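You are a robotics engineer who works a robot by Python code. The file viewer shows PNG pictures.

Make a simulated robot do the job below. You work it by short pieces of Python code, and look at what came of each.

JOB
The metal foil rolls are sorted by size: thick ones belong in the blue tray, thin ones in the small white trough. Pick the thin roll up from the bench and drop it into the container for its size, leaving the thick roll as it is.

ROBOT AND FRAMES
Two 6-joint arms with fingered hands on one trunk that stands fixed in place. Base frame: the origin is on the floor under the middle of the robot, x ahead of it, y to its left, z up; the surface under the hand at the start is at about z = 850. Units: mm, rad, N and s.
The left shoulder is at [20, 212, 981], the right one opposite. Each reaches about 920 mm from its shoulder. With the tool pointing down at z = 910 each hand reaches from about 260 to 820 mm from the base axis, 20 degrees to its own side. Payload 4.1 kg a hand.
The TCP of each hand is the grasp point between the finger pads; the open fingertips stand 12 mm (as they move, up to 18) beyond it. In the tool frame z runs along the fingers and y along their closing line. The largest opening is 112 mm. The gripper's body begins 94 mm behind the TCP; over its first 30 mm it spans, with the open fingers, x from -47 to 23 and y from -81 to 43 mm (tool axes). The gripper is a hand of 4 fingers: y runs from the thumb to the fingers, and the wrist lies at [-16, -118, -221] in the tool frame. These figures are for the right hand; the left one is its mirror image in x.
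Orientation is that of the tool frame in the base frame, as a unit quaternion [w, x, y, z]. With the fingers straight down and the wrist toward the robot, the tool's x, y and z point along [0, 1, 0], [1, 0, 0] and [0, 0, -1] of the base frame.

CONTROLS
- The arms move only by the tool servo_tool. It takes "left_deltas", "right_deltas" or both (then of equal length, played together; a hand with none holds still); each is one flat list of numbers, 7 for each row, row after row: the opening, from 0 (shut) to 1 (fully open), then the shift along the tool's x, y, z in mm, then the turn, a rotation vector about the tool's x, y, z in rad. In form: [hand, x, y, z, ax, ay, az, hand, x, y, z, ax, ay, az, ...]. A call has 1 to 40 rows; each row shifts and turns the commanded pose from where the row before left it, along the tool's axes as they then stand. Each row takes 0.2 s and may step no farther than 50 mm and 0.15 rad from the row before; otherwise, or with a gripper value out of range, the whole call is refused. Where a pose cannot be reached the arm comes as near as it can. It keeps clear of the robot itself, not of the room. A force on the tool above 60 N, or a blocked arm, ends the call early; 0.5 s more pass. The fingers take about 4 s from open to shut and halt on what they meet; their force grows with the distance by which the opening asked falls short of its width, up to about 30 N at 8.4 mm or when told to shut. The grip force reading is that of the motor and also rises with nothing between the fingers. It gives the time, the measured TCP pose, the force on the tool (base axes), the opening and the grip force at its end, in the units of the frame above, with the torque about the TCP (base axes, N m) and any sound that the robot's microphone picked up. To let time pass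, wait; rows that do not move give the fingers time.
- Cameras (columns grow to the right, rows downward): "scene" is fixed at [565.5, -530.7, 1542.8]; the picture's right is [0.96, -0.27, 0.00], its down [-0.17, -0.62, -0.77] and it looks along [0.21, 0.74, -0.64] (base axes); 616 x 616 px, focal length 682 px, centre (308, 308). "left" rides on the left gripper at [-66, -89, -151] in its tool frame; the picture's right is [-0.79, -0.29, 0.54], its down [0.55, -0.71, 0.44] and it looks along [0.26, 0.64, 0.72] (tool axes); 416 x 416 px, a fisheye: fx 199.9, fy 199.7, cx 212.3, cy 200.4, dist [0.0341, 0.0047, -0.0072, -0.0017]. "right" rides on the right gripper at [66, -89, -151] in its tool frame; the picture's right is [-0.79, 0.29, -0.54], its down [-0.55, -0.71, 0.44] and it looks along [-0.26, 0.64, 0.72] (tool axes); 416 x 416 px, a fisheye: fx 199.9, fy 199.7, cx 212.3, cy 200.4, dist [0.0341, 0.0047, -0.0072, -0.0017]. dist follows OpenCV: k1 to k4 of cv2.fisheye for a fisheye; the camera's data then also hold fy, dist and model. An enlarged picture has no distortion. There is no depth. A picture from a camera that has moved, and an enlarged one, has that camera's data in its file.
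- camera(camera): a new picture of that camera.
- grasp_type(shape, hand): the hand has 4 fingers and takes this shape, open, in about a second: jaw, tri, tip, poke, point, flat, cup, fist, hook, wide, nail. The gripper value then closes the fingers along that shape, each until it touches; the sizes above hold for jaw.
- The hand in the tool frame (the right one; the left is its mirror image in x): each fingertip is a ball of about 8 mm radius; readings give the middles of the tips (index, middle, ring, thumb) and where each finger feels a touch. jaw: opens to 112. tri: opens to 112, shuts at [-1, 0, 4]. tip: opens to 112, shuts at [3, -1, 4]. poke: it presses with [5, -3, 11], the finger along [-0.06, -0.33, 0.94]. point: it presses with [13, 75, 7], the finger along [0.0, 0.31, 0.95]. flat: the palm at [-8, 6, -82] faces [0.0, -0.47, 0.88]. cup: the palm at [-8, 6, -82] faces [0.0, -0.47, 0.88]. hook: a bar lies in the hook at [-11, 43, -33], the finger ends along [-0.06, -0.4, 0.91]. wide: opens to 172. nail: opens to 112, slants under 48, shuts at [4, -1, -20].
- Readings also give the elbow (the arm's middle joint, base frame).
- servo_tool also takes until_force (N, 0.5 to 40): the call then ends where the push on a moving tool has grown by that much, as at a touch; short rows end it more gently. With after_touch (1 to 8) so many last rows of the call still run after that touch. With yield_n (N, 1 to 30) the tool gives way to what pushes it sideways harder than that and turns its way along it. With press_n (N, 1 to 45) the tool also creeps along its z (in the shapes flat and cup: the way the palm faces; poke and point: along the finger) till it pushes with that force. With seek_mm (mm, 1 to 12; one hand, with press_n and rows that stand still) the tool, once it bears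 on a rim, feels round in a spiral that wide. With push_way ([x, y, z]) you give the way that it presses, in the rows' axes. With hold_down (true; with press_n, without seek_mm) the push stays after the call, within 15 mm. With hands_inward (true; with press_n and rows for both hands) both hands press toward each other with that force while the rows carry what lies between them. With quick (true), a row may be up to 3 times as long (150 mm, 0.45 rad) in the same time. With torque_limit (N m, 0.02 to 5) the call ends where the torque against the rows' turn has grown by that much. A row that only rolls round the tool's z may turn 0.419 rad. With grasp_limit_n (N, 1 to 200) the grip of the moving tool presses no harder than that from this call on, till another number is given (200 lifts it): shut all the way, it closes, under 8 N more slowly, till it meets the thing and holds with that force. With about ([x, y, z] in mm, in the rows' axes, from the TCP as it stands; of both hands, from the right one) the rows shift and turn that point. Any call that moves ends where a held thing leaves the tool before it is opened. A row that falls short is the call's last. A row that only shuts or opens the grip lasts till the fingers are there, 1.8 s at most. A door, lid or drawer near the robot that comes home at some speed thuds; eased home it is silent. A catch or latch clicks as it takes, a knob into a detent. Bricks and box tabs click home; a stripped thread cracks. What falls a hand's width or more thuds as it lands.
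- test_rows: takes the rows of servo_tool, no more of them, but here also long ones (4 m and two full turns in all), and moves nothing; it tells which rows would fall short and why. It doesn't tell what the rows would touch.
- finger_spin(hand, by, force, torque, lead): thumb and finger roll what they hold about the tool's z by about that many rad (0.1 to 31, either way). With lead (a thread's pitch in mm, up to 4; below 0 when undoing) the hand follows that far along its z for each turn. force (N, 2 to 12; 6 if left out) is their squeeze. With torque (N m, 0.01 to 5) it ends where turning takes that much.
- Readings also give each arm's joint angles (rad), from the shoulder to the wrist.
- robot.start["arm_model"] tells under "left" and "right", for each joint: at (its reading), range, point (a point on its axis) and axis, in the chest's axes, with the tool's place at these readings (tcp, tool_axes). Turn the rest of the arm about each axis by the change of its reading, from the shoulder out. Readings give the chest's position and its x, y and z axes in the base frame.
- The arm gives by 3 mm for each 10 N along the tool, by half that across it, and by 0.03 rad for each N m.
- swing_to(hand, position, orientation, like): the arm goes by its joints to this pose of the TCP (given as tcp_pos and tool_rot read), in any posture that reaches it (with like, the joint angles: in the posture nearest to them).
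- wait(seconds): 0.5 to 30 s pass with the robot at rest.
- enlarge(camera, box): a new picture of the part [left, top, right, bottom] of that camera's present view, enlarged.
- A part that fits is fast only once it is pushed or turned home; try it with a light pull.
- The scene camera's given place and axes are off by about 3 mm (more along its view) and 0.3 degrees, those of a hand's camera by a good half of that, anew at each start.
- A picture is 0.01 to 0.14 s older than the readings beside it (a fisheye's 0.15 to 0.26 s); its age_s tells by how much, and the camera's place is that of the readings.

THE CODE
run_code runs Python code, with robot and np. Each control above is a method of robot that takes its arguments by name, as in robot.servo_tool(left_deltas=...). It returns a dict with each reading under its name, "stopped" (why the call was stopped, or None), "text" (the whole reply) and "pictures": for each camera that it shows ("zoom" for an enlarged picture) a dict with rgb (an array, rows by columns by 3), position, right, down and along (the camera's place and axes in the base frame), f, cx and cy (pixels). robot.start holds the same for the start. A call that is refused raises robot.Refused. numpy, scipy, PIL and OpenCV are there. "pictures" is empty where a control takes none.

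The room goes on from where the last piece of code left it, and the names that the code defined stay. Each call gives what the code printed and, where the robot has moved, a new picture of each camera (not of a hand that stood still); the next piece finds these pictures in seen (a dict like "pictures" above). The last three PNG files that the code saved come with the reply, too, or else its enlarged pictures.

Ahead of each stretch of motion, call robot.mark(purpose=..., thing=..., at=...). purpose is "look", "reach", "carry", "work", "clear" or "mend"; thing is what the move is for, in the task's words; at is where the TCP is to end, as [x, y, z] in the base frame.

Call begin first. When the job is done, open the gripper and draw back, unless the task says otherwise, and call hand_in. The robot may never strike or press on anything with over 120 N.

Request:
begin()

```text
The code runs in /workdir/runs/start0.
time_s: 0.0
left_tcp_pos: [473.3, 258.8, 1112.5]
left_tool_rot: [0.0, 0.698, 0.716, 0.0]
left_force: [-0.3, -0.2, 0.5]
left_wrist_torque: [0.04, 0.0, -0.02]
left_opening: 111.4
left_grasp_force: 0.1
left_shape: jaw
left_fingertips: [[-11.6, 63.4, 3.7], [11.0, 64.5, 4.2], [33.3, 63.9, 0.2], [0.5, -64.1, 1.8]]
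left_joint angles: [-0.328, 0.028, 0.0, 1.873, -0.703, 0.806, 0.621]
left_elbow: [63.1, 326.1, 1333.5]
right_tcp_pos: [486.5, -140.1, 1131.6]
right_tool_rot: [0.0, 0.698, 0.716, 0.0]
right_force: [1.2, 0.5, -0.3]
right_wrist_torque: [0.0, 0.0, -0.01]
right_opening: 111.7
right_grasp_force: 0.0
right_shape: jaw
right_fingertips: [[11.5, 63.1, 4.4], [-10.8, 64.6, 3.5], [-33.9, 64.3, -0.1], [0.0, -64.4, 2.6]]
right_joint angles: [-0.586, 0.168, 0.0, 1.777, -0.764, 0.916, 0.836]
right_elbow: [103.6, -284.7, 1338.4]
chest position: [-0.2, 0.7, 980.5]
chest axes: [[1.0, 0.0, 0.0], [0.0, 1.0, 0.0], [0.0, 0.0, 1.0]]
at 0 s; pictures: scene, right, left
```

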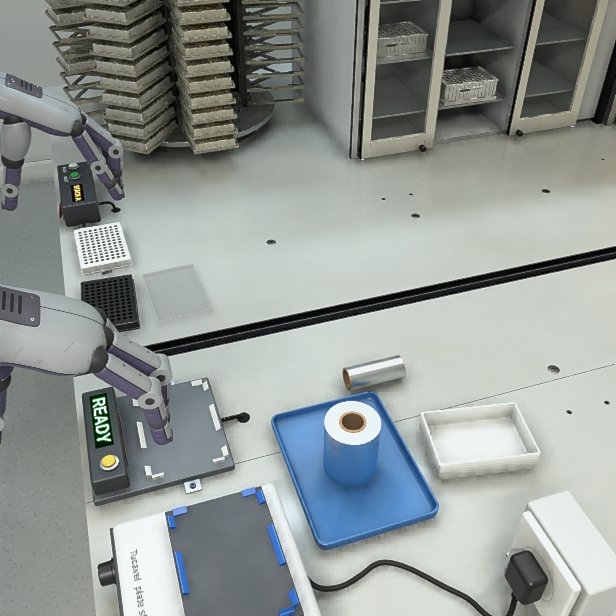

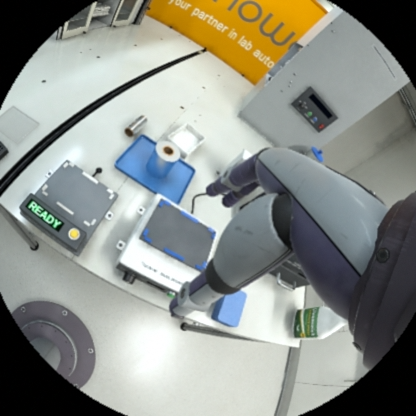

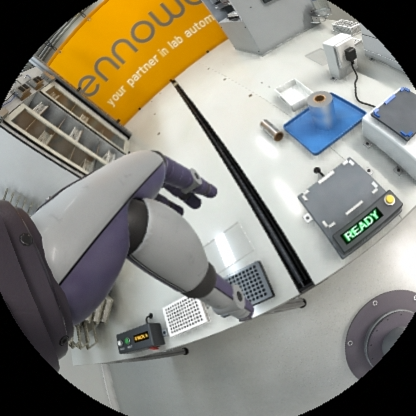

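```python
from PIL import Image
import json
S=robot.start
print(S.keys())
for k,p in S['pictures'].items():
    print(k,{a:(b if a!='rgb' else b.shape) for a,b in p.items()})
print(S['arm_model'])
z1=robot.enlarge(camera='scene',box=[320,320,430,430])
z2=robot.enlarge(camera='scene',box=[400,365,560,525])
z3=robot.enlarge(camera='right',box=[105,95,215,205])
for i,z in enumerate([z1,z2,z3]):
    p=z['pictures']['zoom']
    print({a:(b if a!='rgb' else b.shape) for a,b in p.items()})
    Image.fromarray(p['rgb']).save(f'z{i}.png')
```

```text
dict_keys(['stopped', 'text', 'time_s', 'left_tcp_pos', 'left_tool_rot', 'left_force', 'left_wrist_torque', 'left_opening', 'left_grasp_force', 'left_shape', 'left_fingertips', 'left_joint angles', 'left_elbow', 'right_tcp_pos', 'right_tool_rot', 'right_force', 'right_wrist_torque', 'right_opening', 'right_grasp_force', 'right_shape', 'right_fingertips', 'right_joint angles', 'right_elbow', 'chest position', 'chest axes', 'pictures', 'arm_model'])
scene {'position': array([ 565.5, -530.7, 1542.8]), 'right': array([ 0.9637, -0.2668,  0.    ]), 'down': array([-0.1707, -0.6167, -0.7685]), 'along': array([ 0.2051,  0.7406, -0.6399]), 'f': 681.6, 'cx': 308.0, 'cy': 308.0, 'age_s': 0.074, 'rgb': (616, 616, 3)}
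right {'position': array([ 396.5,  -75.6, 1283.7]), 'right': array([ 0.3059, -0.7848,  0.539 ]), 'down': array([-0.6964, -0.5705, -0.4353]), 'along': array([ 0.6492, -0.2422, -0.7211]), 'f': 199.9, 'cx': 212.3, 'cy': 200.4, 'fy': 199.7, 'dist': array([ 0.0341,  0.0047, -0.0072, -0.0017]), 'model': 'fisheye', 'age_s': 0.185, 'rgb': (416, 416, 3)}
left {'position': array([ 385.8,  192. , 1264. ]), 'right': array([-0.2668, -0.7989, -0.539 ]), 'down': array([-0.7251,  0.5348, -0.4338]), 'along': array([ 0.6348,  0.275 , -0.722 ]), 'f': 199.9, 'cx': 212.3, 'cy': 200.4, 'fy': 199.7, 'dist': array([ 0.0341,  0.0047, -0.0072, -0.0017]), 'model': 'fisheye', 'age_s': 0.179, 'rgb': (416, 416, 3)}
{'left': {'at': [-0.32812, 0.0288, 0.0, 1.87221, -0.70372, 0.80617, 0.62204], 'range': [[-2.25147, 2.25147], [-1.46608, 2.05949], [0.0, 0.0], [0.03491, 2.56563], [-2.86234, 2.86234], [-2.00713, 2.00713], [-3.00197, 3.00197]], 'point': [[20.0, 156.6, -151.4], [20.0, 211.9, 0.0], [23.0, 249.2, 105.2], [64.5, 324.9, 353.7], [156.1, 297.4, 369.3], [354.9, 273.1, 353.1], [397.0, 274.2, 297.2]], 'axis': [[0.0, 0.3429, 0.9394], [0.3223, 0.8892, -0.3246], [0.0, 0.0, 0.0], [0.3223, 0.8892, -0.3246], [-0.8955, 0.3976, 0.2001], [0.4444, 0.8244, 0.3506], [-0.6016, -0.0155, 0.7987]], 'slides': [False, False, False, False, False, False, False], 'tcp': [473.5, 259.6, 131.7], 'tool_axes': [[-0.0258, 0.9997, 0.0], [0.9997, 0.0258, -0.0001], [-0.0001, 0.0, -1.0]]}, 'right': {'at': [-0.58573, 0.16773, 0.0, 1.77675, -0.76393, 0.91577, 0.83584], 'range': [[-2.25147, 2.25147], [-1.46608, 2.05949], [0.0, 0.0], [0.03491, 2.56563], [-2.86234, 2.86234], [-2.00713, 2.00713], [-3.00197, 3.00197]], 'point': [[20.0, -156.6, -151.4], [20.0, -211.9, 0.0], [35.5, -240.0, 107.0], [101.6, -284.8, 357.6], [182.4, -234.8, 376.9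], [368.7, -159.6, 373.1], [410.8, -158.5, 317.2]], 'axis': [[0.0, 0.3429, -0.9394], [-0.5528, 0.7828, 0.2857], [0.0, 0.0, 0.0], [-0.5528, 0.7828, 0.2857], [0.7758, 0.6087, -0.1665], [-0.6097, 0.6549, -0.4465], [0.6016, 0.0156, -0.7987]], 'slides': [False, False, False, False, False, False, False], 'tcp': [486.4, -140.0, 151.7], 'tool_axes': [[-0.0259, 0.9997, 0.0], [0.9997, 0.0259, 0.0], [0.0, 0.0, -1.0]]}}
{'position': array([ 565.5, -530.7, 1542.8]), 'right': array([ 0.9637, -0.2668,  0.    ]), 'down': array([-0.1707, -0.6167, -0.7685]), 'along': array([ 0.2051,  0.7406, -0.6399]), 'f': 3816.7, 'cx': -67.2, 'cy': -67.2, 'age_s': 0.074, 'rgb': (616, 616, 3)}
{'position': array([ 565.5, -530.7, 1542.8]), 'right': array([ 0.9637, -0.2668,  0.    ]), 'down': array([-0.1707, -0.6167, -0.7685]), 'along': array([ 0.2051,  0.7406, -0.6399]), 'f': 2624.0, 'cx': -354.2, 'cy': -219.5, 'age_s': 0.074, 'rgb': (616, 616, 3)}
{'position': array([ 396.5,  -75.6, 1283.7]), 'right': array([ 0.3059, -0.7848,  0.539 ]), 'down': array([-0.6964, -0.5705, -0.4353]), 'along': array([ 0.6492, -0.2422, -0.7211]), 'f': 626.3, 'cx': 406.7, 'cy': 400.0, 'age_s': 0.185, 'rgb': (416, 416, 3)}
at 0 s; pictures: z0.png, z1.png, z2.png
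```

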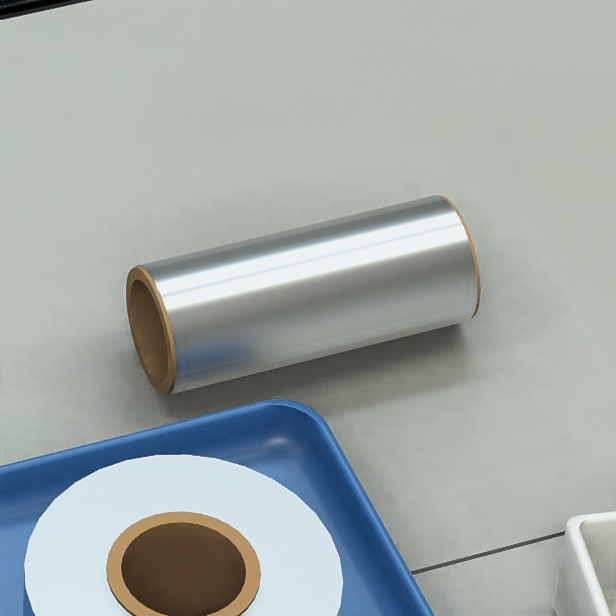

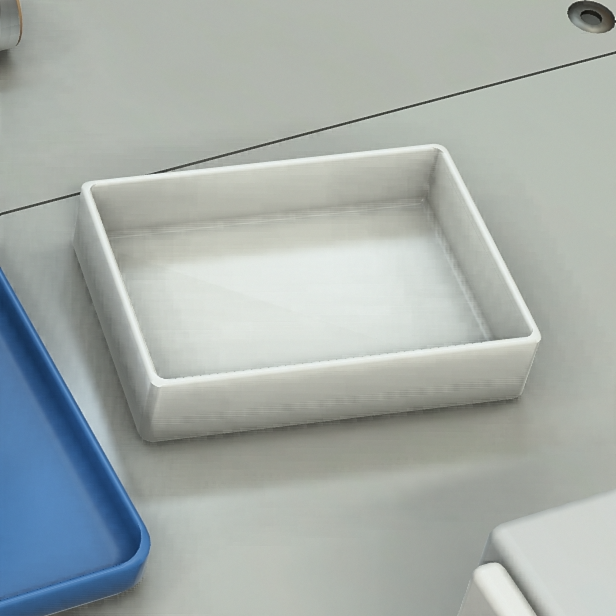

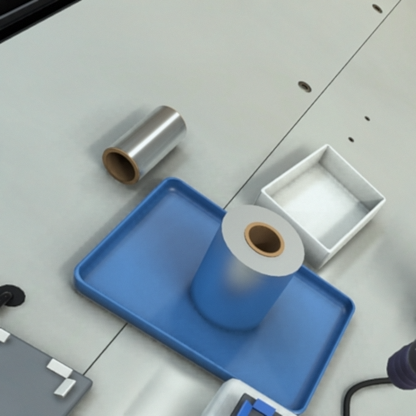

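```python
Z=[z['pictures']['zoom'] for z in (z1,z2,z3)]
z4=robot.enlarge(camera='left',box=[245,70,345,170])
z5=robot.enlarge(camera='right',box=[115,105,159,149])
z6=robot.enlarge(camera='scene',box=[260,340,480,560])
for i,z in enumerate([z4,z5,z6]):
    p=z['pictures']['zoom']; Z.append(p)
    print({a:(b if a!='rgb' else b.shape) for a,b in p.items()})
    im=Image.fromarray(p['rgb'])
    if im.size[0]==416: im=im.resize((832,832),Image.LANCZOS)
    im.save(f'z{i+3}.png')
```

```text
{'position': array([ 385.8,  192. , 1264. ]), 'right': array([-0.2668, -0.7989, -0.539 ]), 'down': array([-0.7251,  0.5348, -0.4338]), 'along': array([ 0.6348,  0.275 , -0.722 ]), 'f': 558.0, 'cx': -92.8, 'cy': 501.0, 'age_s': 0.179, 'rgb': (416, 416, 3)}
{'position': array([ 396.5,  -75.6, 1283.7]), 'right': array([ 0.3059, -0.7848,  0.539 ]), 'down': array([-0.6964, -0.5705, -0.4353]), 'along': array([ 0.6492, -0.2422, -0.7211]), 'f': 1440.0, 'cx': 816.4, 'cy': 801.8, 'age_s': 0.185, 'rgb': (416, 416, 3)}
{'position': array([ 565.5, -530.7, 1542.8]), 'right': array([ 0.9637, -0.2668,  0.    ]), 'down': array([-0.1707, -0.6167, -0.7685]), 'along': array([ 0.2051,  0.7406, -0.6399]), 'f': 1908.4, 'cx': 134.4, 'cy': -89.6, 'age_s': 0.074, 'rgb': (616, 616, 3)}
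at 0 s; pictures: z3.png, z4.png, z5.png
```

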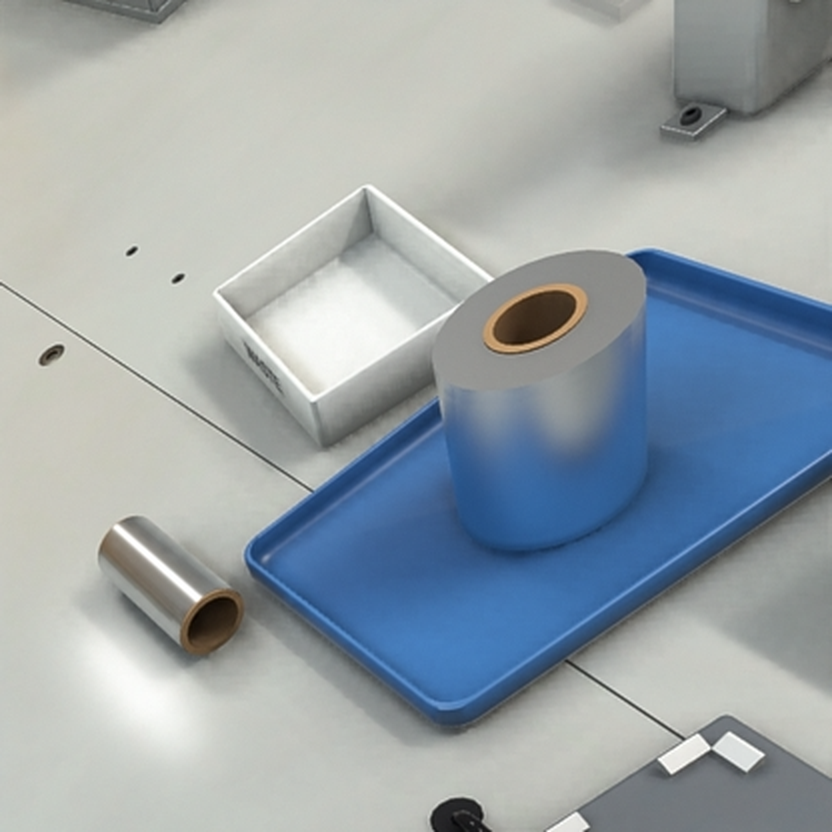

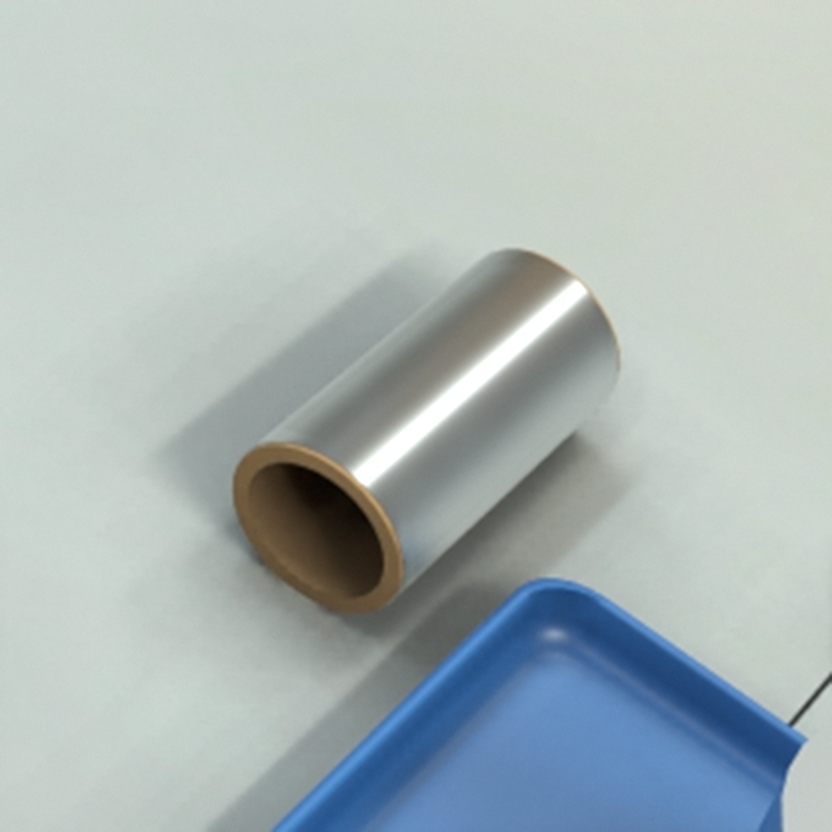

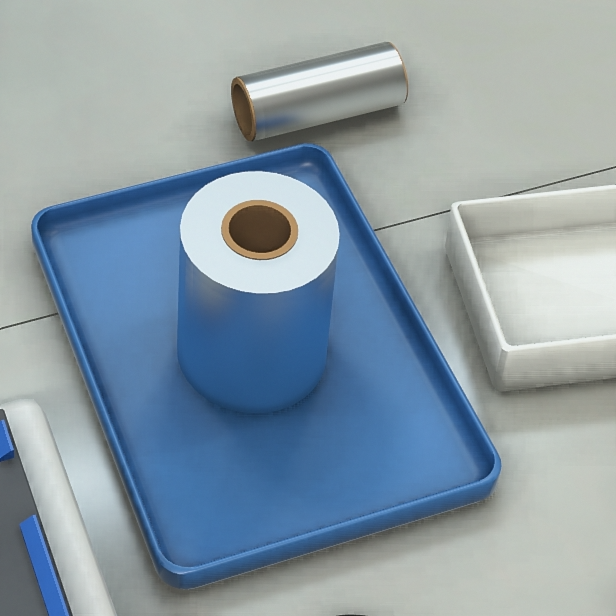

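```python
np.set_printoptions(precision=1,suppress=True)
def ray(p,u,v):
    d=p['along']+p['right']*(u-p['cx'])/p['f']+p['down']*(v-p['cy'])/p['f']
    return np.array(p['position']),d/np.linalg.norm(d)
def onz(p,u,v,z):
    o,d=ray(p,u,v); return o+d*(z-o[2])/d[2]
def tri(*obs):
    A=np.zeros((3,3));b=np.zeros(3);rs=[ray(*x) for x in obs]
    for o,d in rs:
        M=np.eye(3)-np.outer(d,d);A+=M;b+=M@o
    P=np.linalg.solve(A,b)
    return P,np.array([np.linalg.norm(np.cross(P-o,d)) for o,d in rs])
def proj(p,P):
    q=np.asarray(P)-p['position'];z=q@p['along']
    return np.stack([p['cx']+p['f']*(q@p['right'])/z,p['cy']+p['f']*(q@p['down'])/z],-1)
print('near end',tri((Z[0],151,329),(Z[3],212/2,622/2),(Z[4],318/2,528/2)))
print('thick top',tri((Z[5],260,230),(Z[3],536/2,318/2),(Z[2],264,239)))
print('trough near-left',tri((Z[1],85,184),(Z[3],312/2,401/2),(Z[2],261,191)))
print('trough far-left',tri((Z[1],443,146),(Z[3],215/2,292/2),(Z[2],328,145)))
print('trough far-right',tri((Z[1],538,339),(Z[3],368/2,186/2),(Z[2],385,199)))
print('trough near-right',tri((Z[1],156,383),(Z[2],331,252)))
print('hole',tri((Z[1],591,16),(Z[3],51/2,354/2),(Z[2],305,87)))
print('tray corner far left',tri((Z[5],318,146),(Z[3],246/2,556/2),(Z[4],548/2,578/2)))
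print('tray corner near left',tri((Z[5],35,214),(Z[3],447/2,711/2),(Z[2],74,276)))
print('trough bottom near right',onz(Z[1],146,441,850),onz(Z[1],519,397,850))
for z in (865,868,871):
    print(z,onz(Z[0],151,329,z),onz(Z[0],457,257,z))
```

```text
near end (array([794.1,  93. , 866.3]), array([1.6, 0.5, 2. ]))
thick top (array([755.5, -38.8, 935.8]), array([2. , 1.3, 2.8]))
trough near-left (array([864.1,  -2.1, 878.7]), array([1.5, 1. , 2. ]))
trough far-left (array([987.7, -18.9, 878.8]), array([1.5, 1. , 2. ]))
trough far-right (array([976.7, -99.9, 878.9]), array([2. , 1.4, 2.9]))
trough near-right (array([854.3, -84. , 879. ]), array([1.8, 1.8]))
hole (array([1091.8,   47.6,  849.8]), array([1.9, 1.3, 1.8]))
tray corner far left (array([821.6,  61.9, 863.5]), array([1.5, 1.4, 2.7]))
tray corner near left (array([679.4,  53.9, 865.2]), array([0.8, 0.4, 1.2]))
trough bottom near right [853.  -86.3 850. ] [ 975.6 -102.6  850. ]
865 [793.9  92.1 865. ] [875.9  95.6 865. ]
868 [792.9  89.4 868. ] [874.5  92.8 868. ]
871 [791.8  86.6 871. ] [873.2  90.  871. ]
at 0 s; pictures: none, as the robot has not moved
```

```python
from scipy.spatial.transform import Rotation as Rot
from scipy.optimize import least_squares, minimize
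import cv2
AM=S['arm_model']['right']; CH=np.array(S['chest position'])
def fk(q,AM=AM,full=False):
    R=np.eye(3);t=np.zeros(3);pts=[]
    for i in range(7):
        a=np.array(AM['axis'][i]);p=np.array(AM['point'][i])
        pts.append(R@p+t+CH)
        if np.linalg.norm(a)<.5: continue
        Ri=Rot.from_rotvec(a/np.linalg.norm(a)*(q[i]-AM['at'][i])).as_matrix()
        t=t+R@(p-Ri@p);R=R@Ri
    P=R@np.array(AM['tcp'])+t+CH;T=R@np.array(AM['tool_axes']).T
    return (P,T,np.array(pts)) if full else (P,T)
q0=np.array(S['right_joint angles'])
print(fk(q0))
for e in (0.035,0.2,0.3,0.4,0.5,0.6,0.8,1.0):
    out=[]
    for r in (-2.8,-2,-1.5,-1,0,1,1.5,2,2.8):
        q=q0.copy();q[3]=e;q[4]=r
        pts=fk(q,full=True)[2];out.append(np.linalg.norm(pts[5]-pts[1]))
    print(e,np.array(out))
za=robot.enlarge(camera='scene',box=[0,260,200,460])['pictures']['zoom']
zb=robot.enlarge(camera='scene',box=[0,60,160,220])['pictures']['zoom']
Image.fromarray(za['rgb']).save('a.png');Image.fromarray(zb['rgb']).save('b.png')
Image.fromarray(S['pictures']['right']['rgb']).resize((1040,1040),Image.LANCZOS).save('c.png')
```

```text
(array([ 486.1, -139.2, 1132. ]), array([[-0.,  1., -0.],
       [ 1.,  0., -0.],
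       [-0., -0., -1.]]))
0.035 [657.6 658.3 658.4 658.2 657.2 656.1 656.  656.1 656.8]
0.2 [662.4 666.5 667.1 666.  660.1 654.1 653.  653.6 657.7]
0.3 [663.2 669.2 670.2 668.5 659.7 650.7 649.  650.  656.1]
0.4 [662.4 670.4 671.6 669.4 657.7 645.7 643.5 644.7 652.9]
0.5 [659.9 669.8 671.3 668.7 654.1 639.2 636.4 638.  648.2]
0.6 [655.9 667.6 669.4 666.3 648.9 631.1 627.7 629.6 641.9]
0.8 [643.  658.4 660.7 656.6 633.9 610.3 605.8 608.4 624.6]
1.0 [623.9 642.6 645.5 640.4 612.7 583.6 578.1 581.2 601.3]
at 0 s; pictures: a.png, b.png, c.png
```

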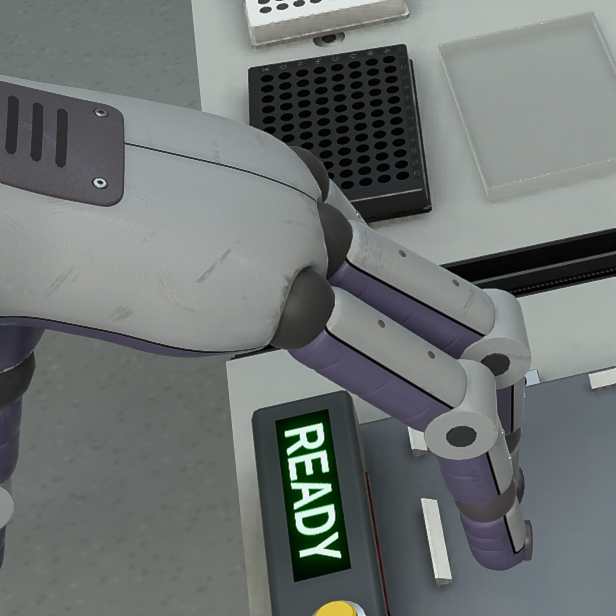

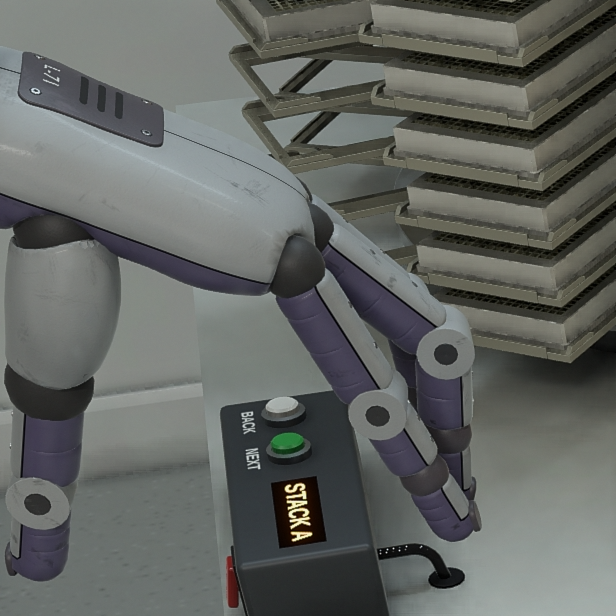

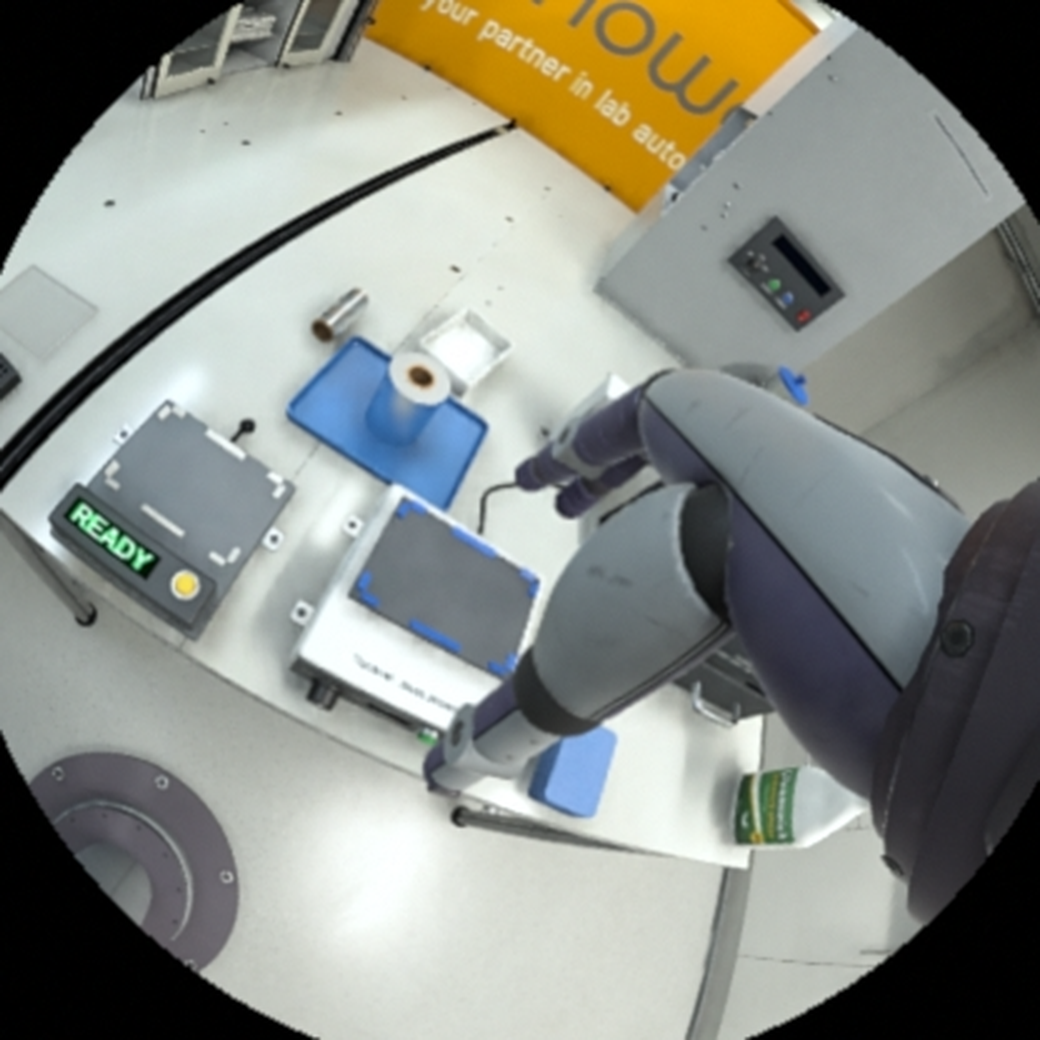

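```python
def quatR(q): return Rot.from_quat([q[1],q[2],q[3],q[0]]).as_matrix()
PL=np.array(S['left_tcp_pos']);RL=quatR(S['left_tool_rot'])
PR=np.array(S['right_tcp_pos']);RR=quatR(S['right_tool_rot'])
def ontool(p,u,v,P,R,x):
    o,d=ray(p,u,v);o=R.T@(o-P);d=R.T@d;t=(x-o[0])/d[0];return o+t*d,t/p['f']
print('left hand (x mirrored)')
for n,u,v,x in [('idx tip',450,517,-11.6),('idx dip',423,474,-11.6),('idx pip',385,405,-11.6),('idx mcp',298,266,-11),('th tip',42,555,0),('th ip',42,495,0),('th mcp',49,388,0),('th cmc',60,225,0),('mid pip',447,340,11),('mid dip',448,432,11)]:
    print(n,ontool(zb,u,v,PL,RL,x))
print(proj(zb,PL+np.array(S['left_fingertips'])@RL.T))
print('right')
for n,u,v,x in [('ring tip',497,540,-34),('ring dip',487,495,-34),('ring pip',463,410,-34),('ring mcp',300,308,-34),('mid pip',495,335,-11),('mid mcp',320,238,-11)]:
    print(n,ontool(za,u,v,PR,RR,x))
print(proj(za,PR+np.array(S['right_fingertips'])@RR.T))
# tray rim
for u,v in [(50,206),(150,181),(290,146),(310,143),(325,148),(333,160),(400,281),(497,455),(490,478),(185,575),(160,556),(33,228)]:
    print(onz(Z[5],u,v,864))
print('right cam',[onz(Z[4],u/2,v/2,864) for u,v in [(275,828),(400,705),(518,590),(548,578),(590,589),(800,738)]])
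print('left cam',[onz(Z[3],u/2,v/2,864) for u,v in [(430,708),(340,640),(250,572),(245,555),(255,538)]])
for z in (866,): print('roll end',onz(Z[0],151,329,z),onz(Z[3],106,311,z),onz(Z[4],159,264,z))
print('thick',onz(Z[5],180,232,936),onz(Z[5],339,232,936))
zc=robot.enlarge(camera='scene',box=[70,360,326,616])['pictures']['zoom']
zd=robot.enlarge(camera='right',box=[15,120,225,330])['pictures']['zoom']
ze=robot.enlarge(camera='left',box=[290,80,416,260])['pictures']['zoom']
Image.fromarray(zc['rgb']).save('a.png');Image.fromarray(zd['rgb']).resize((832,832),Image.LANCZOS).save('b.png');Image.fromarray(ze['rgb']).save('c.png')
```

```text
left hand (x mirrored)
idx tip (array([-11.6,  60.8,   4. ]), np.float64(0.3402538012367745))
idx dip (array([-11.6,  55.3, -12.6]), np.float64(0.33725308743962085))
idx pip (array([-11.6,  48.3, -38.1]), np.float64(0.3328445751813935))
idx mcp (array([-11. ,  32.2, -86.3]), np.float64(0.3254380792164146))
th tip (array([  0. , -64.4,   2.9]), np.float64(0.3478006901458849))
th ip (array([  0. , -58.9, -17.7]), np.float64(0.3438350746844199))
th mcp (array([  0. , -47.7, -52.7]), np.float64(0.33733379738225266))
th cmc (array([   0. ,  -31.4, -102.9]), np.float64(0.3288328786232215))
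mid pip (array([ 11. ,  70.6, -46.1]), np.float64(0.33910747110057343))
mid dip (array([ 11. ,  65.3, -14.2]), np.float64(0.3445331687029))
[[458.2 515. ]
 [455.9 482.4]
 [446.2 440.2]
 [ 42.3 551.1]]
right
ring tip (array([-34. ,  60.3,  -0.2]), np.float64(0.2598229495216149))
ring dip (array([-34. ,  60.2, -17.2]), np.float64(0.253775619732907))
ring pip (array([-34. ,  58.8, -47.9]), np.float64(0.24319841889211644))
ring mcp (array([-34. ,  29.5, -89.5]), np.float64(0.23022630876460995))
mid pip (array([-11. ,  69.3, -47.7]), np.float64(0.2510181499719843))
mid mcp (array([-11. ,  35.2, -88.7]), np.float64(0.23850351474855894))
[[487.6 421.4]
 [504.1 478.6]
 [513.4 536.4]
 [-21.7 559.3]]
[687.2  56.8 864. ]
[736.6  59.4 864. ]
[808.1  63.1 864. ]
[818.1  62.3 864. ]
[824.   57.3 864. ]
[825.   48.9 864. ]
[828.8 -28.6 864. ]
[ 833.7 -124.7  864. ]
[ 826.5 -134.1  864. ]
[ 693.6 -142.7  864. ]
[ 686.4 -132.1  864. ]
[676.4  45.9 864. ]
right cam [array([735.3,  62.1, 864. ]), array([774.8,  64.2, 864. ]), array([815.8,  66.2, 864. ]), array([823.2,  64.4, 864. ]), array([827.7,  58.1, 864. ]), array([829.7,  12.3, 864. ])]
left cam [array([685.7,  56.5, 864. ]), array([742.3,  60.4, 864. ]), array([809.2,  65. , 864. ]), array([820.7,  61.1, 864. ]), array([826.4,  52.7, 864. ])]
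roll end [793.5  91.2 866. ] [794.4  92.4 866. ] [796.   95.3 866. ]
thick [722.7 -33.6 936. ] [786.1 -51.1 936. ]
at 0 s; pictures: a.png, b.png, c.png
```

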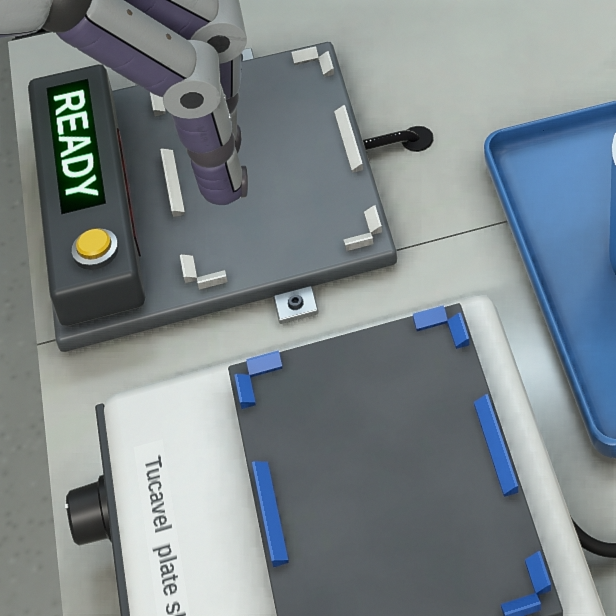

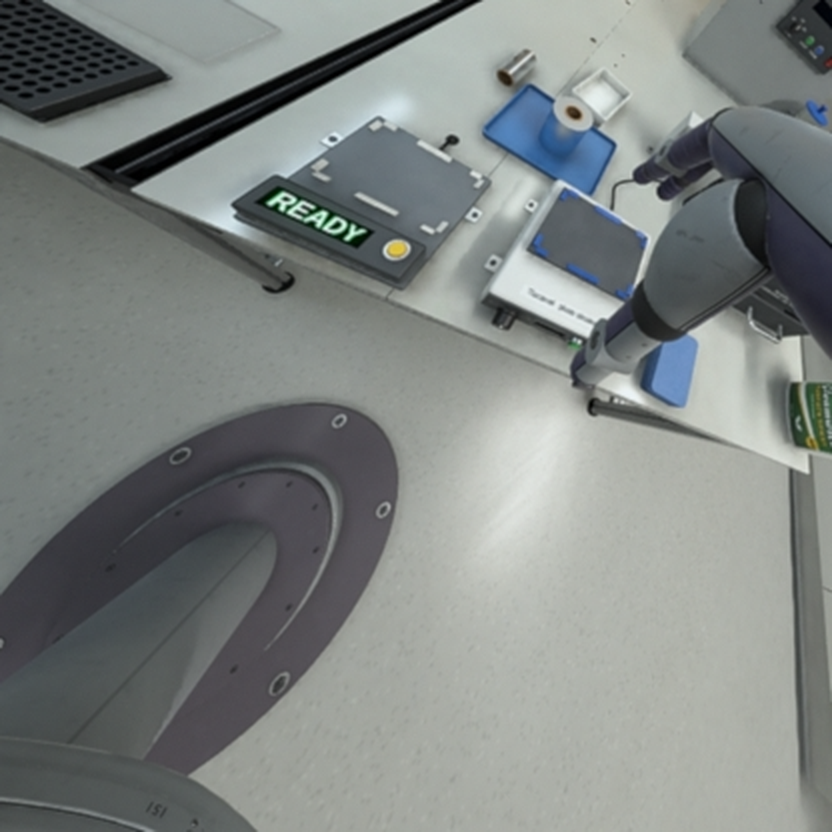

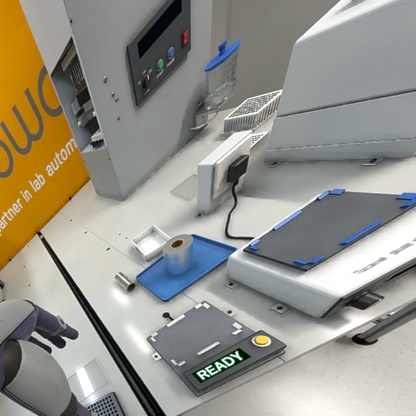

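```python
print('shaker far-left',tri((zc,460,304),(zd,564/2,187/2),(ze,243,250)))
print('shaker near-left',tri((zc,230,368),(zd,527/2,249/2),(ze,303,270)))
print('button',tri((zc,94,243),(zd,397/2,248/2),(ze,262,340)))
print('reader far right',tri((zc,396,251),(zd,490/2,181/2)))
C0=np.array([835.,94.,866.]);AZ=np.radians(2.4);AX=np.array([np.cos(AZ),np.sin(AZ),0])
def seg(a,b,r0,r1,n=5):
    a=np.array(a,float);b=np.array(b,float)
    return [list(a+(b-a)*t)+[r0+(r1-r0)*t] for t in np.linspace(0,1,n)]
def hand(op):
    s=op/112;L=lambda a,b:np.array(a,float)*(1-s)+np.array(b,float)*s
    H={}
    H['idx']=seg(L([7,8,4],[12,63,4]),L([10,30,-35],[12,49,-38]),8,9.5)+seg(L([10,30,-35],[12,49,-38]),[12,32,-86],9.5,10)
    H['mid']=seg(L([-11,8,4],[-11,64,4]),L([-11,42,-35],[-11,70,-46]),8,9.5)+seg(L([-11,42,-35],[-11,70,-46]),[-11,35,-88],9.5,10)
    H['ring']=seg(L([-29,8,0],[-34,64,0]),L([-32,36,-38],[-34,59,-48]),8,9.5)+seg(L([-32,36,-38],[-34,59,-48]),[-34,30,-89],9.5,10)
    H['th']=seg(L([0,-9,3],[0,-64,2]),L([2,-30,-50],[2,-48,-53]),8,12.5,7)+seg(L([3,-30,-65],[3,-44,-65]),[5,-31,-103],16,18)
    H['palm']=sum([seg([x,25,-97],[x,-45,-140],14,22) for x in (5,-13,-32)],[])
    H['wrist']=seg([-16,-70,-158],[-16,-118,-221],40,45)
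    H['cam']=seg([66,-89,-151],[71,-102,-165],20,22,2)+seg([60,-98,-165],[10,-90,-175],14,14,3)
    return {k:np.array(v) for k,v in H.items()}
def sdbox(P,c,h,az,rr=0):
    q=(P-np.array(c))@Rot.from_euler('z',az,degrees=True).as_matrix()
    d=np.abs(q[:,:2])-np.array(h[:2])+rr
    d2=np.linalg.norm(np.maximum(d,0),axis=1)+np.minimum(d.max(1),0)-rr
    return d2,q[:,2]
def comb(d2,dz): return np.hypot(np.maximum(d2,0),np.maximum(dz,0))+np.minimum(np.maximum(d2,dz),0)
def env(P):
    E={}
    E['table']=P[:,2]-850
    E['thick']=comb(np.hypot(P[:,0]-755.5,P[:,1]+40)-33.5,P[:,2]-936)
    d2,dz=sdbox(P,[755.5,-40,864],[75,101],3.2,12);E['tray']=comb(np.abs(d2+1.5)-1.5,dz)
    d2,dz=sdbox(P,[920.7,-51.5,879],[63,42],-7.5,3);E['trough']=comb(np.abs(d2+1)-1,dz)
    d2,dz=sdbox(P,[530,-170,935],[100,85],0,3);E['shaker']=comb(d2,dz)
    d2,dz=sdbox(P,[540,60,890],[85,80],0,3);E['reader']=comb(d2,dz)
    return E
def clear(P,R,op,skip=()):
    out={}
    for k,v in hand(op).items():
        W=P+v[:,:3]@R.T
        for e,d in env(W).items(): out[k,e]=float((d-v[:,3]).min())
    return out
def show(c,n=7): return ', '.join(f'{a}-{b} {v:.0f}' for (a,b),v in sorted(c.items(),key=lambda x:x[1])[:n])
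SH=CH+np.array([20,-211.9,0]);WR=np.array([-16.5,-118.2,-221.4])
def Rg(th,ph,ps=0):
    base=np.array([[-1,0,0],[0,1,0],[0,0,-1.]])
    return Rot.from_euler('z',AZ+np.radians(ps)).as_matrix()@Rot.from_euler('x',ph,degrees=True).as_matrix()@Rot.from_euler('y',-th,degrees=True).as_matrix()@base
for dx in (-15,0,5):
  for th in (50,55,60,65):
    for ph in (-15,0,10):
      for ps in (0,-10):
        R=Rg(th,ph,ps);P=C0+AX*dx+[0,0,3]
        d=np.linalg.norm(P+R@WR-SH)
        if 640<d<668: print(dx,th,ph,ps,round(d),show(clear(P,R,50),5))
```

```text
shaker far-left (array([635. , -91.3, 926.4]), array([1.2, 2.1, 1.1]))
shaker near-left (array([534. , -96.3, 926.2]), array([2.8, 1.8, 1.2]))
button (array([475.4,  11.2, 898. ]), array([1.9, 3.3, 1.6]))
reader far right (array([618.7,  -1.9, 857.1]), array([1.4, 1.4]))
-15 50 0 -10 662 th-tray -5, idx-table 1, th-table 9, cam-reader 11, mid-table 17
-15 50 10 0 666 th-tray -7, wrist-thick 1, th-table 4, idx-table 7, cam-reader 9
-15 50 10 -10 650 th-tray -8, cam-reader -6, th-table 4, idx-table 7, wrist-thick 19
-15 55 0 0 659 th-tray -4, idx-table 1, cam-reader 6, th-table 10, mid-table 18
-15 55 0 -10 650 cam-reader -5, th-tray -4, idx-table 1, th-table 10, mid-table 18
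-15 55 10 0 653 th-tray -7, wrist-thick 0, cam-reader 2, th-table 4, cam-tray 7
-15 60 -15 0 658 idx-table -7, th-tray 5, mid-table 10, cam-reader 11, th-table 18
-15 60 -15 -10 657 idx-table -7, cam-reader 4, th-tray 4, mid-table 10, th-table 18
-15 60 0 0 647 th-tray -4, cam-reader -1, idx-table 1, cam-tray 10, th-table 10
-15 60 10 0 643 th-tray -7, cam-reader -1, cam-tray -0, cam-table -0, wrist-thick 3
-15 65 -15 0 646 idx-table -7, cam-reader 0, th-tray 5, mid-table 10, cam-tray 17
-15 65 -15 -10 646 cam-reader -11, idx-table -7, th-tray 5, mid-table 10, th-table 19
0 50 10 -10 665 th-tray -5, th-table 4, cam-reader 6, idx-table 7, wrist-thick 12
0 55 0 -10 664 th-tray -0, idx-table 1, cam-reader 5, th-table 10, mid-table 18
0 55 10 -10 654 th-tray -5, cam-reader -0, th-table 4, cam-tray 6, idx-table 7
0 60 0 0 662 idx-table 1, th-tray 2, cam-tray 4, wrist-thick 9, th-table 10
0 60 0 -10 653 cam-reader -2, th-tray -1, idx-table 1, cam-tray 8, th-table 10
0 60 10 0 657 cam-tray -12, wrist-thick -8, th-tray -4, cam-table -0, th-table 4
0 60 10 -10 645 th-tray -6, cam-reader -3, cam-tray -2, cam-table -0, th-table 4
0 65 -15 0 660 idx-table -7, th-tray 9, mid-table 10, cam-tray 12, cam-reader 14
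0 65 -15 -10 660 idx-table -7, cam-reader -0, th-tray 8, mid-table 10, cam-tray 16
0 65 0 0 652 cam-tray -10, idx-table 1, th-tray 1, cam-table 2, wrist-thick 8
0 65 0 -10 644 cam-reader -3, th-tray -1, cam-tray -1, idx-table 1, cam-table 2
0 65 10 0 648 cam-tray -16, cam-table -15, th-tray -5, wrist-thick -4, wrist-shaker 1
5 55 10 -10 659 th-tray -2, cam-tray 4, th-table 4, cam-reader 5, idx-table 7
5 60 0 0 667 idx-table 1, th-tray 3, cam-tray 3, wrist-thick 6, th-table 10
5 60 0 -10 658 idx-table 1, th-tray 1, cam-reader 3, cam-tray 6, th-table 10
5 60 10 0 662 cam-tray -12, wrist-thick -11, th-tray -3, cam-table -0, th-table 4
5 60 10 -10 649 cam-tray -7, th-tray -4, cam-table -0, cam-reader 2, th-table 4
5 65 -15 0 665 idx-table -7, mid-table 10, th-tray 11, cam-tray 12, th-table 19
5 65 -15 -10 664 idx-table -7, cam-reader 4, th-tray 9, mid-table 10, cam-tray 14
5 65 0 0 657 cam-tray -11, idx-table 1, th-tray 2, cam-table 2, wrist-thick 5
5 65 0 -10 649 cam-tray -5, idx-table 1, th-tray 1, cam-reader 2, cam-table 2
5 65 10 0 653 cam-tray -21, cam-table -15, wrist-thick -7, th-tray -4, wrist-shaker 3
5 65 10 -10 642 cam-table -15, cam-tray -8, th-tray -5, cam-reader 2, th-table 4
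at 0 s; pictures: none, as the robot has not moved
```

```python
def env(P):
    E={}
    E['table']=P[:,2]-850
    E['thick']=comb(np.hypot(P[:,0]-755.5,P[:,1]+40)-33.5,P[:,2]-936)
    d2,dz=sdbox(P,[755.5,-40,864],[75,101],3.2,12);E['tray']=comb(np.abs(d2+1.5)-1.5,dz)
    d2,dz=sdbox(P,[920.7,-51.5,879],[63,42],-7.5,3);E['trough']=comb(np.abs(d2+1)-1,dz)
    d2,dz=sdbox(P,[562,-175,932],[88,88],3,3);E['shaker']=comb(d2,dz)
    d2,dz=sdbox(P,[538,60,870],[82,68],0,3);E['reader']=comb(d2,dz)
    d2,dz=sdbox(P,[475,60,900],[22,68],0,3);E['display']=comb(d2,dz)
    return E
TC=np.array([920.7,-51.5,879]);RT=Rot.from_euler('z',-7.5,degrees=True).as_matrix()
def allsph(ops): return np.vstack([v for op in ops for v in hand(op).values()])
HS=allsph([32,48])
def mind(P,R,HS=HS):
    W=P+HS[:,:3]@R.T
    return np.array([(d-HS[:,3]).min() for d in env(W).values()])
def rollmarg(c,a):
    q=RT.T@(c-TC);b=RT.T@a
    e=40.5*np.abs(b)+16.3*np.sqrt(1-b**2)
    return np.array([60.5+q[0]-e[0],60.5-q[0]-e[0],39.5+q[1]-e[1],39.5-q[1]-e[1]]),c[2]-e[2]
def bestdrop(ct,at,Rref,reach=664,cl=12,mg=7,tilt=20):
    def un(x): 
        R=Rot.from_rotvec(x[3:]/100).as_matrix()@Rref;return x[:3],R
    def f(x):
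        P,R=un(x);return (P+R@ct)[2]+20*(R@at)[2]**2
    def g(x):
        P,R=un(x);m,zb=rollmarg(P+R@ct,R@at)
        return np.r_[reach-np.linalg.norm(P+R@WR-SH),mind(P,R)-np.array([5,cl,cl,4,cl,cl,cl]),m-mg,zb-856,100*(np.sin(np.radians(tilt))-abs((R@at)[2]))]
    best=None
    for x0 in ([905,-55,915,0,-20,-30],[905,-60,915,40,-10,-30],[900,-60,925,20,-30,-10]):
        r=minimize(f,np.array(x0,float),constraints={'type':'ineq','fun':g},method='SLSQP',options={'maxiter':150})
        if g(r.x).min()>-.3 and (best is None or r.fun<best.fun): best=r
    return None if best is None else un(best.x)
for dx,th,ph,ps in [(0,58,-5,-5),(0,60,-5,0),(-10,55,-8,-5),(-15,55,-10,0),(-20,52,-10,-5),(-20,55,-10,5)]:
    R=Rg(th,ph,ps);P=C0+AX*dx+[0,0,6]
    print(dx,th,ph,ps,round(np.linalg.norm(P+R@WR-SH)),show(clear(P,R,46),6))
    ct=R.T@(C0-P);at=R.T@AX
    b=bestdrop(ct,at,R)
    if b is None: print('  none');continue
    P2,R2=b;a=R2@at
    print('   drop',P2,'c',P2+R2@ct,'az/el',np.degrees([np.arctan2(a[1],a[0]),np.arcsin(a[2])]),rollmarg(P2+R2@ct,a),'y',np.round(R2[:,1]*100),show(clear(P2,R2,48),5))
```

```text
0 58 -5 -5 665 idx-table 2, th-tray 6, th-table 15, mid-table 18, cam-tray 21, cam-reader 28
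   drop [907.  -64.5 926.7] c [908.3 -61.4 921.6] az/el [-14.4   5.1] (array([ 7. , 29. ,  7. , 29.9]), np.float64(901.8110534015909)) y [26. 84. 47.] palm-thick 12, cam-thick 12, wrist-shaker 12, cam-tray 15, th-thick 18
0 60 -5 0 665 idx-table 2, th-tray 7, cam-tray 14, th-table 15, mid-table 19, wrist-thick 19
   drop [907.7 -62.  931.3] c [908.9 -59.5 926. ] az/el [-17.5   4. ] (array([ 7. , 28.3,  7. , 25.9]), np.float64(906.8814077160299)) y [25. 89. 38.] cam-thick 12, palm-thick 12, th-thick 17, cam-tray 20, wrist-shaker 20
-10 55 -8 -5 667 idx-table 0, th-tray 4, mid-table 16, th-table 17, ring-table 35, cam-tray 35
   drop [898.2 -60.7 909.3] c [908.7 -59.8 904.2] az/el [-16.9  -2.7] (array([ 7. , 28.7,  7. , 26.7]), np.float64(886.0418658303113)) y [35. 78. 52.] th-trough 4, palm-thick 12, cam-thick 12, th-thick 13, wrist-shaker 17
-15 55 -10 0 667 idx-table -1, th-tray 4, mid-table 15, th-table 18, ring-table 34, cam-tray 38
   drop [894.9 -56.9 908.7] c [909.6 -57.9 902.1] az/el [-20.2  -8.7] (array([ 7. , 27.3,  7. , 22.6]), np.float64(879.9278345153899)) y [37. 76. 54.] th-trough 4, th-thick 12, cam-thick 12, palm-thick 14, wrist-shaker 19
-20 52 -10 -5 668 idx-table -1, th-tray 4, mid-table 15, th-table 18, ring-table 33, cam-reader 45
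   drop [886.9 -62.2 905.4] c [907.3 -63.1 901.3] az/el [-11.8   2.6] (array([ 7. , 30.5,  7. , 33.4]), np.float64(883.1729943474497)) y [25. 88. 40.] th-trough 4, th-thick 12, palm-thick 12, cam-shaker 20, cam-tray 21
-20 55 -10 5 667 idx-table -1, th-tray 4, mid-table 15, th-table 18, wrist-thick 32, ring-table 34
   drop [891.9 -53.8 905.6] c [910.1 -56.4 895.7] az/el [-22.5 -17.8] (array([ 7. , 26.7,  7.4, 20. ]), np.float64(867.8462067780254)) y [40. 68. 62.] th-trough 4, cam-thick 12, th-thick 12, wrist-shaker 12, palm-thick 15
at 0 s; pictures: none, as the robot has not moved
```

```python
from scipy.spatial.transform import Slerp
ACT=[0,1,3,4,5,6]
def ik(P,R,q):
    lo=np.array(AM['range'])[ACT,0];hi=np.array(AM['range'])[ACT,1]
    def res(x):
        qq=np.zeros(7);qq[ACT]=x;p,T=fk(qq)
        return np.r_[p-P,200*Rot.from_matrix(T@R.T).as_rotvec()]
    r=least_squares(res,np.clip(np.array(q)[ACT],lo+1e-4,hi-1e-4),bounds=(lo,hi));qq=np.zeros(7);qq[ACT]=r.x
    return qq,np.linalg.norm(r.fun)
def rows_of(P,R,path):
    out=[]
    for g,p,r in path:
        out+=[float(g)]+list(map(float,R.T@(p-P)))+list(map(float,Rot.from_matrix(R.T@r).as_rotvec()))
        P,R=p,r
    return out
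def bez(pts,t):
    pts=[np.array(p,float) for p in pts]
    while len(pts)>1: pts=[a*(1-t)+b*t for a,b in zip(pts,pts[1:])]
    return pts[0]
ease=lambda t:t*t*(3-2*t)
def slerp(A,B,t): return Rot.from_rotvec(Rot.from_matrix(B@A.T).as_rotvec()*t).as_matrix()@A
def report(path,q,every=1):
    for i,(g,p,r) in enumerate(path):
        q,e=ik(p,r,q)
        if i%every==0 or i==len(path)-1:
            pts=fk(q,full=True)[2]
            print(i,p,[round(float(x),2) for x in q[ACT]],'err %.1f'%e,'elb',pts[3],'wr',pts[5],show(clear(p,r,max(32,g*112)),3))
    return q
RG=Rg(56,-5,-5);PG=C0-AX*9+[0,0,6]
PP=PG+[-22,0,55]
N=16
path1=[]
for i in range(1,N+1):
    s=ease(i/N)
    path1.append((1+(50/112-1)*min(1,i/(N-2)),bez([PR,[640,-10,1120],PP+[-35,-5,70],PP],s),slerp(RR,RG,s)))
q=report(path1,q0)
q=report([(0.42,PG,RG)],q)
ct=RG.T@(C0-PG);at=RG.T@AX
PD,RD=bestdrop(ct,at,RG)
q=report([(0.3,PD+[-25,0,70],RD),(0.3,PD,RD)],q)
rows=rows_of(PR,RR,path1);A=np.array(rows).reshape(-1,7)
print(np.linalg.norm(A[:,1:4],axis=1).max(),np.linalg.norm(A[:,4:],axis=1).max())
print(robot.test_rows(right_deltas=rows_of(PR,RR,path1+[(0.42,PG,RG),(0.3,PG+[-20,0,100],RG),(0.3,PD+[-25,0,70],RD),(0.3,PD,RD)]))['text'])
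```

```text
0 [ 491.7 -135.7 1131.2] [-0.59, 0.18, 1.77, -0.77, 0.9, 0.83] err 0.0 elb [ 105.7 -281.  1337.7] wr [ 372.6 -155.1 1351.8] idx-shaker 188, mid-shaker 188, ring-shaker 192
1 [ 506.1 -123.5 1129.5] [-0.59, 0.22, 1.74, -0.8, 0.88, 0.8] err 0.0 elb [ 117.4 -271.6 1336.4] wr [ 383.1 -142.5 1348. ] idx-shaker 187, th-shaker 187, mid-shaker 188
2 [ 528.3 -104.9 1125.7] [-0.59, 0.28, 1.71, -0.84, 0.84, 0.76] err 0.0 elb [ 135.2 -257.  1333.3] wr [ 399.2 -123.9 1340.7] th-shaker 180, idx-shaker 184, mid-shaker 186
3 [ 556.4  -81.7 1118.6] [-0.59, 0.36, 1.66, -0.89, 0.78, 0.71] err 0.0 elb [ 157.4 -238.6 1327.1] wr [ 419.7 -101.3 1328.8] th-shaker 172, idx-shaker 180, mid-shaker 181
4 [ 588.5  -55.4 1107.6] [-0.59, 0.45, 1.6, -0.95, 0.71, 0.65] err 0.0 elb [ 182.5 -218.  1317.1] wr [ 443.2  -77.2 1311.7] th-shaker 160, mid-shaker 176, idx-shaker 176
5 [ 622.6  -28.  1092.3] [-0.58, 0.55, 1.54, -1.02, 0.62, 0.57] err 0.0 elb [ 209.2 -197.  1302.7] wr [ 468.5  -53.6 1289.4] th-shaker 147, idx-thick 163, mid-thick 164
6 [ 657.    -1.2 1073.2] [-0.56, 0.65, 1.47, -1.09, 0.53, 0.49] err 0.0 elb [ 235.9 -177.  1283.8] wr [ 494.4  -32.4 1262.5] th-shaker 134, idx-thick 143, mid-thick 144
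7 [ 689.7   23.7 1051.2] [-0.54, 0.76, 1.4, -1.16, 0.44, 0.4] err 0.0 elb [ 261.6 -159.4 1261. ] wr [ 519.8  -15.2 1232.5] th-thick 118, th-shaker 125, idx-thick 128
8 [ 719.3   45.2 1027.7] [-0.51, 0.85, 1.32, -1.22, 0.35, 0.3] err 0.0 elb [ 284.9 -144.9 1235.8] wr [ 543.7   -2.7 1201.2] th-thick 87, idx-thick 120, mid-thick 120
9 [ 744.8   62.7 1004.2] [-0.49, 0.95, 1.24, -1.24, 0.26, 0.15] err 0.0 elb [ 304.8 -133.  1209.7] wr [ 565.3    4.9 1170.6] th-thick 65, idx-thick 118, mid-thick 119
10 [765.4  75.8 982.2] [-0.47, 1.03, 1.15, -1.16, 0.2, -0.07] err 0.0 elb [ 319.9 -121.8 1184.9] wr [ 583.9    7.9 1142.6] th-thick 53, th-tray 108, idx-tray 115
11 [781.   84.7 963.1] [-0.48, 1.11, 1.02, -0.79, 0.19, -0.57] err 0.0 elb [ 329.3 -105.4 1161.8] wr [ 599.     7.2 1118.5] th-thick 53, th-tray 89, idx-table 96
12 [792.   89.9 947.6] [-0.48, 1.18, 0.84, -0.37, 0.26, -1.1] err 0.0 elb [ 337.   -92.3 1138.9] wr [ 610.6    4.2 1099.3] th-thick 58, th-tray 75, idx-table 79
13 [799.   92.5 936.3] [-0.47, 1.23, 0.73, -0.16, 0.31, -1.39] err 0.0 elb [ 343.4  -87.7 1121.4] wr [ 618.7    0.3 1085.5] th-thick 59, th-tray 65, idx-table 67
14 [802.8  93.4 929.4] [-0.46, 1.26, 0.67, -0.05, 0.35, -1.55] err 0.0 elb [ 347.3  -86.3 1110.8] wr [ 623.5   -2.8 1077.1] th-thick 58, th-tray 59, idx-table 59
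15 [804.   93.6 927. ] [-0.46, 1.27, 0.65, -0.02, 0.36, -1.6] err 0.0 elb [ 348.6  -86.  1107.2] wr [ 625.1   -4.1 1074.3] idx-table 56, th-tray 57, th-thick 57
0 [826.   93.6 872. ] [-0.42, 1.53, 0.21, 0.04, 0.53, -1.68] err 1.5 elb [ 361.5  -62.7 1012.9] wr [ 645.2   -4.4 1018.3] idx-table 2, th-tray 2, th-table 15
0 [874.1 -61.6 979.8] [-0.16, 1.22, 0.45, 0.96, 0.33, -2.03] err 0.0 elb [ 377.3 -190.2 1088.2] wr [ 657.4 -168.  1050.6] cam-shaker 25, cam-thick 44, th-thick 54
1 [899.1 -61.6 909.8] [-0.13, 1.5, 0.06, 0.8, 0.41, -1.86] err 6.7 elb [ 390.4 -161.4  986.6] wr [ 674.6 -165.5  978.6] th-trough 9, palm-thick 12, cam-thick 13
47.601082990440105 0.16550848488081704
right hand would fall short: row 20 (row 20: joint 3 at its end (1 is at the shoulder); short by 20.0 mm and 0.0 rad; another posture of the arm reaches the last pose)
right fingertips at the last pose, as now bent (base frame): [[918.0, -5.0, 934.0], [929.0, -19.0, 949.0], [936.0, -33.0, 966.0], [879.0, -111.0, 875.0]]
at 0 s; pictures: scene
```

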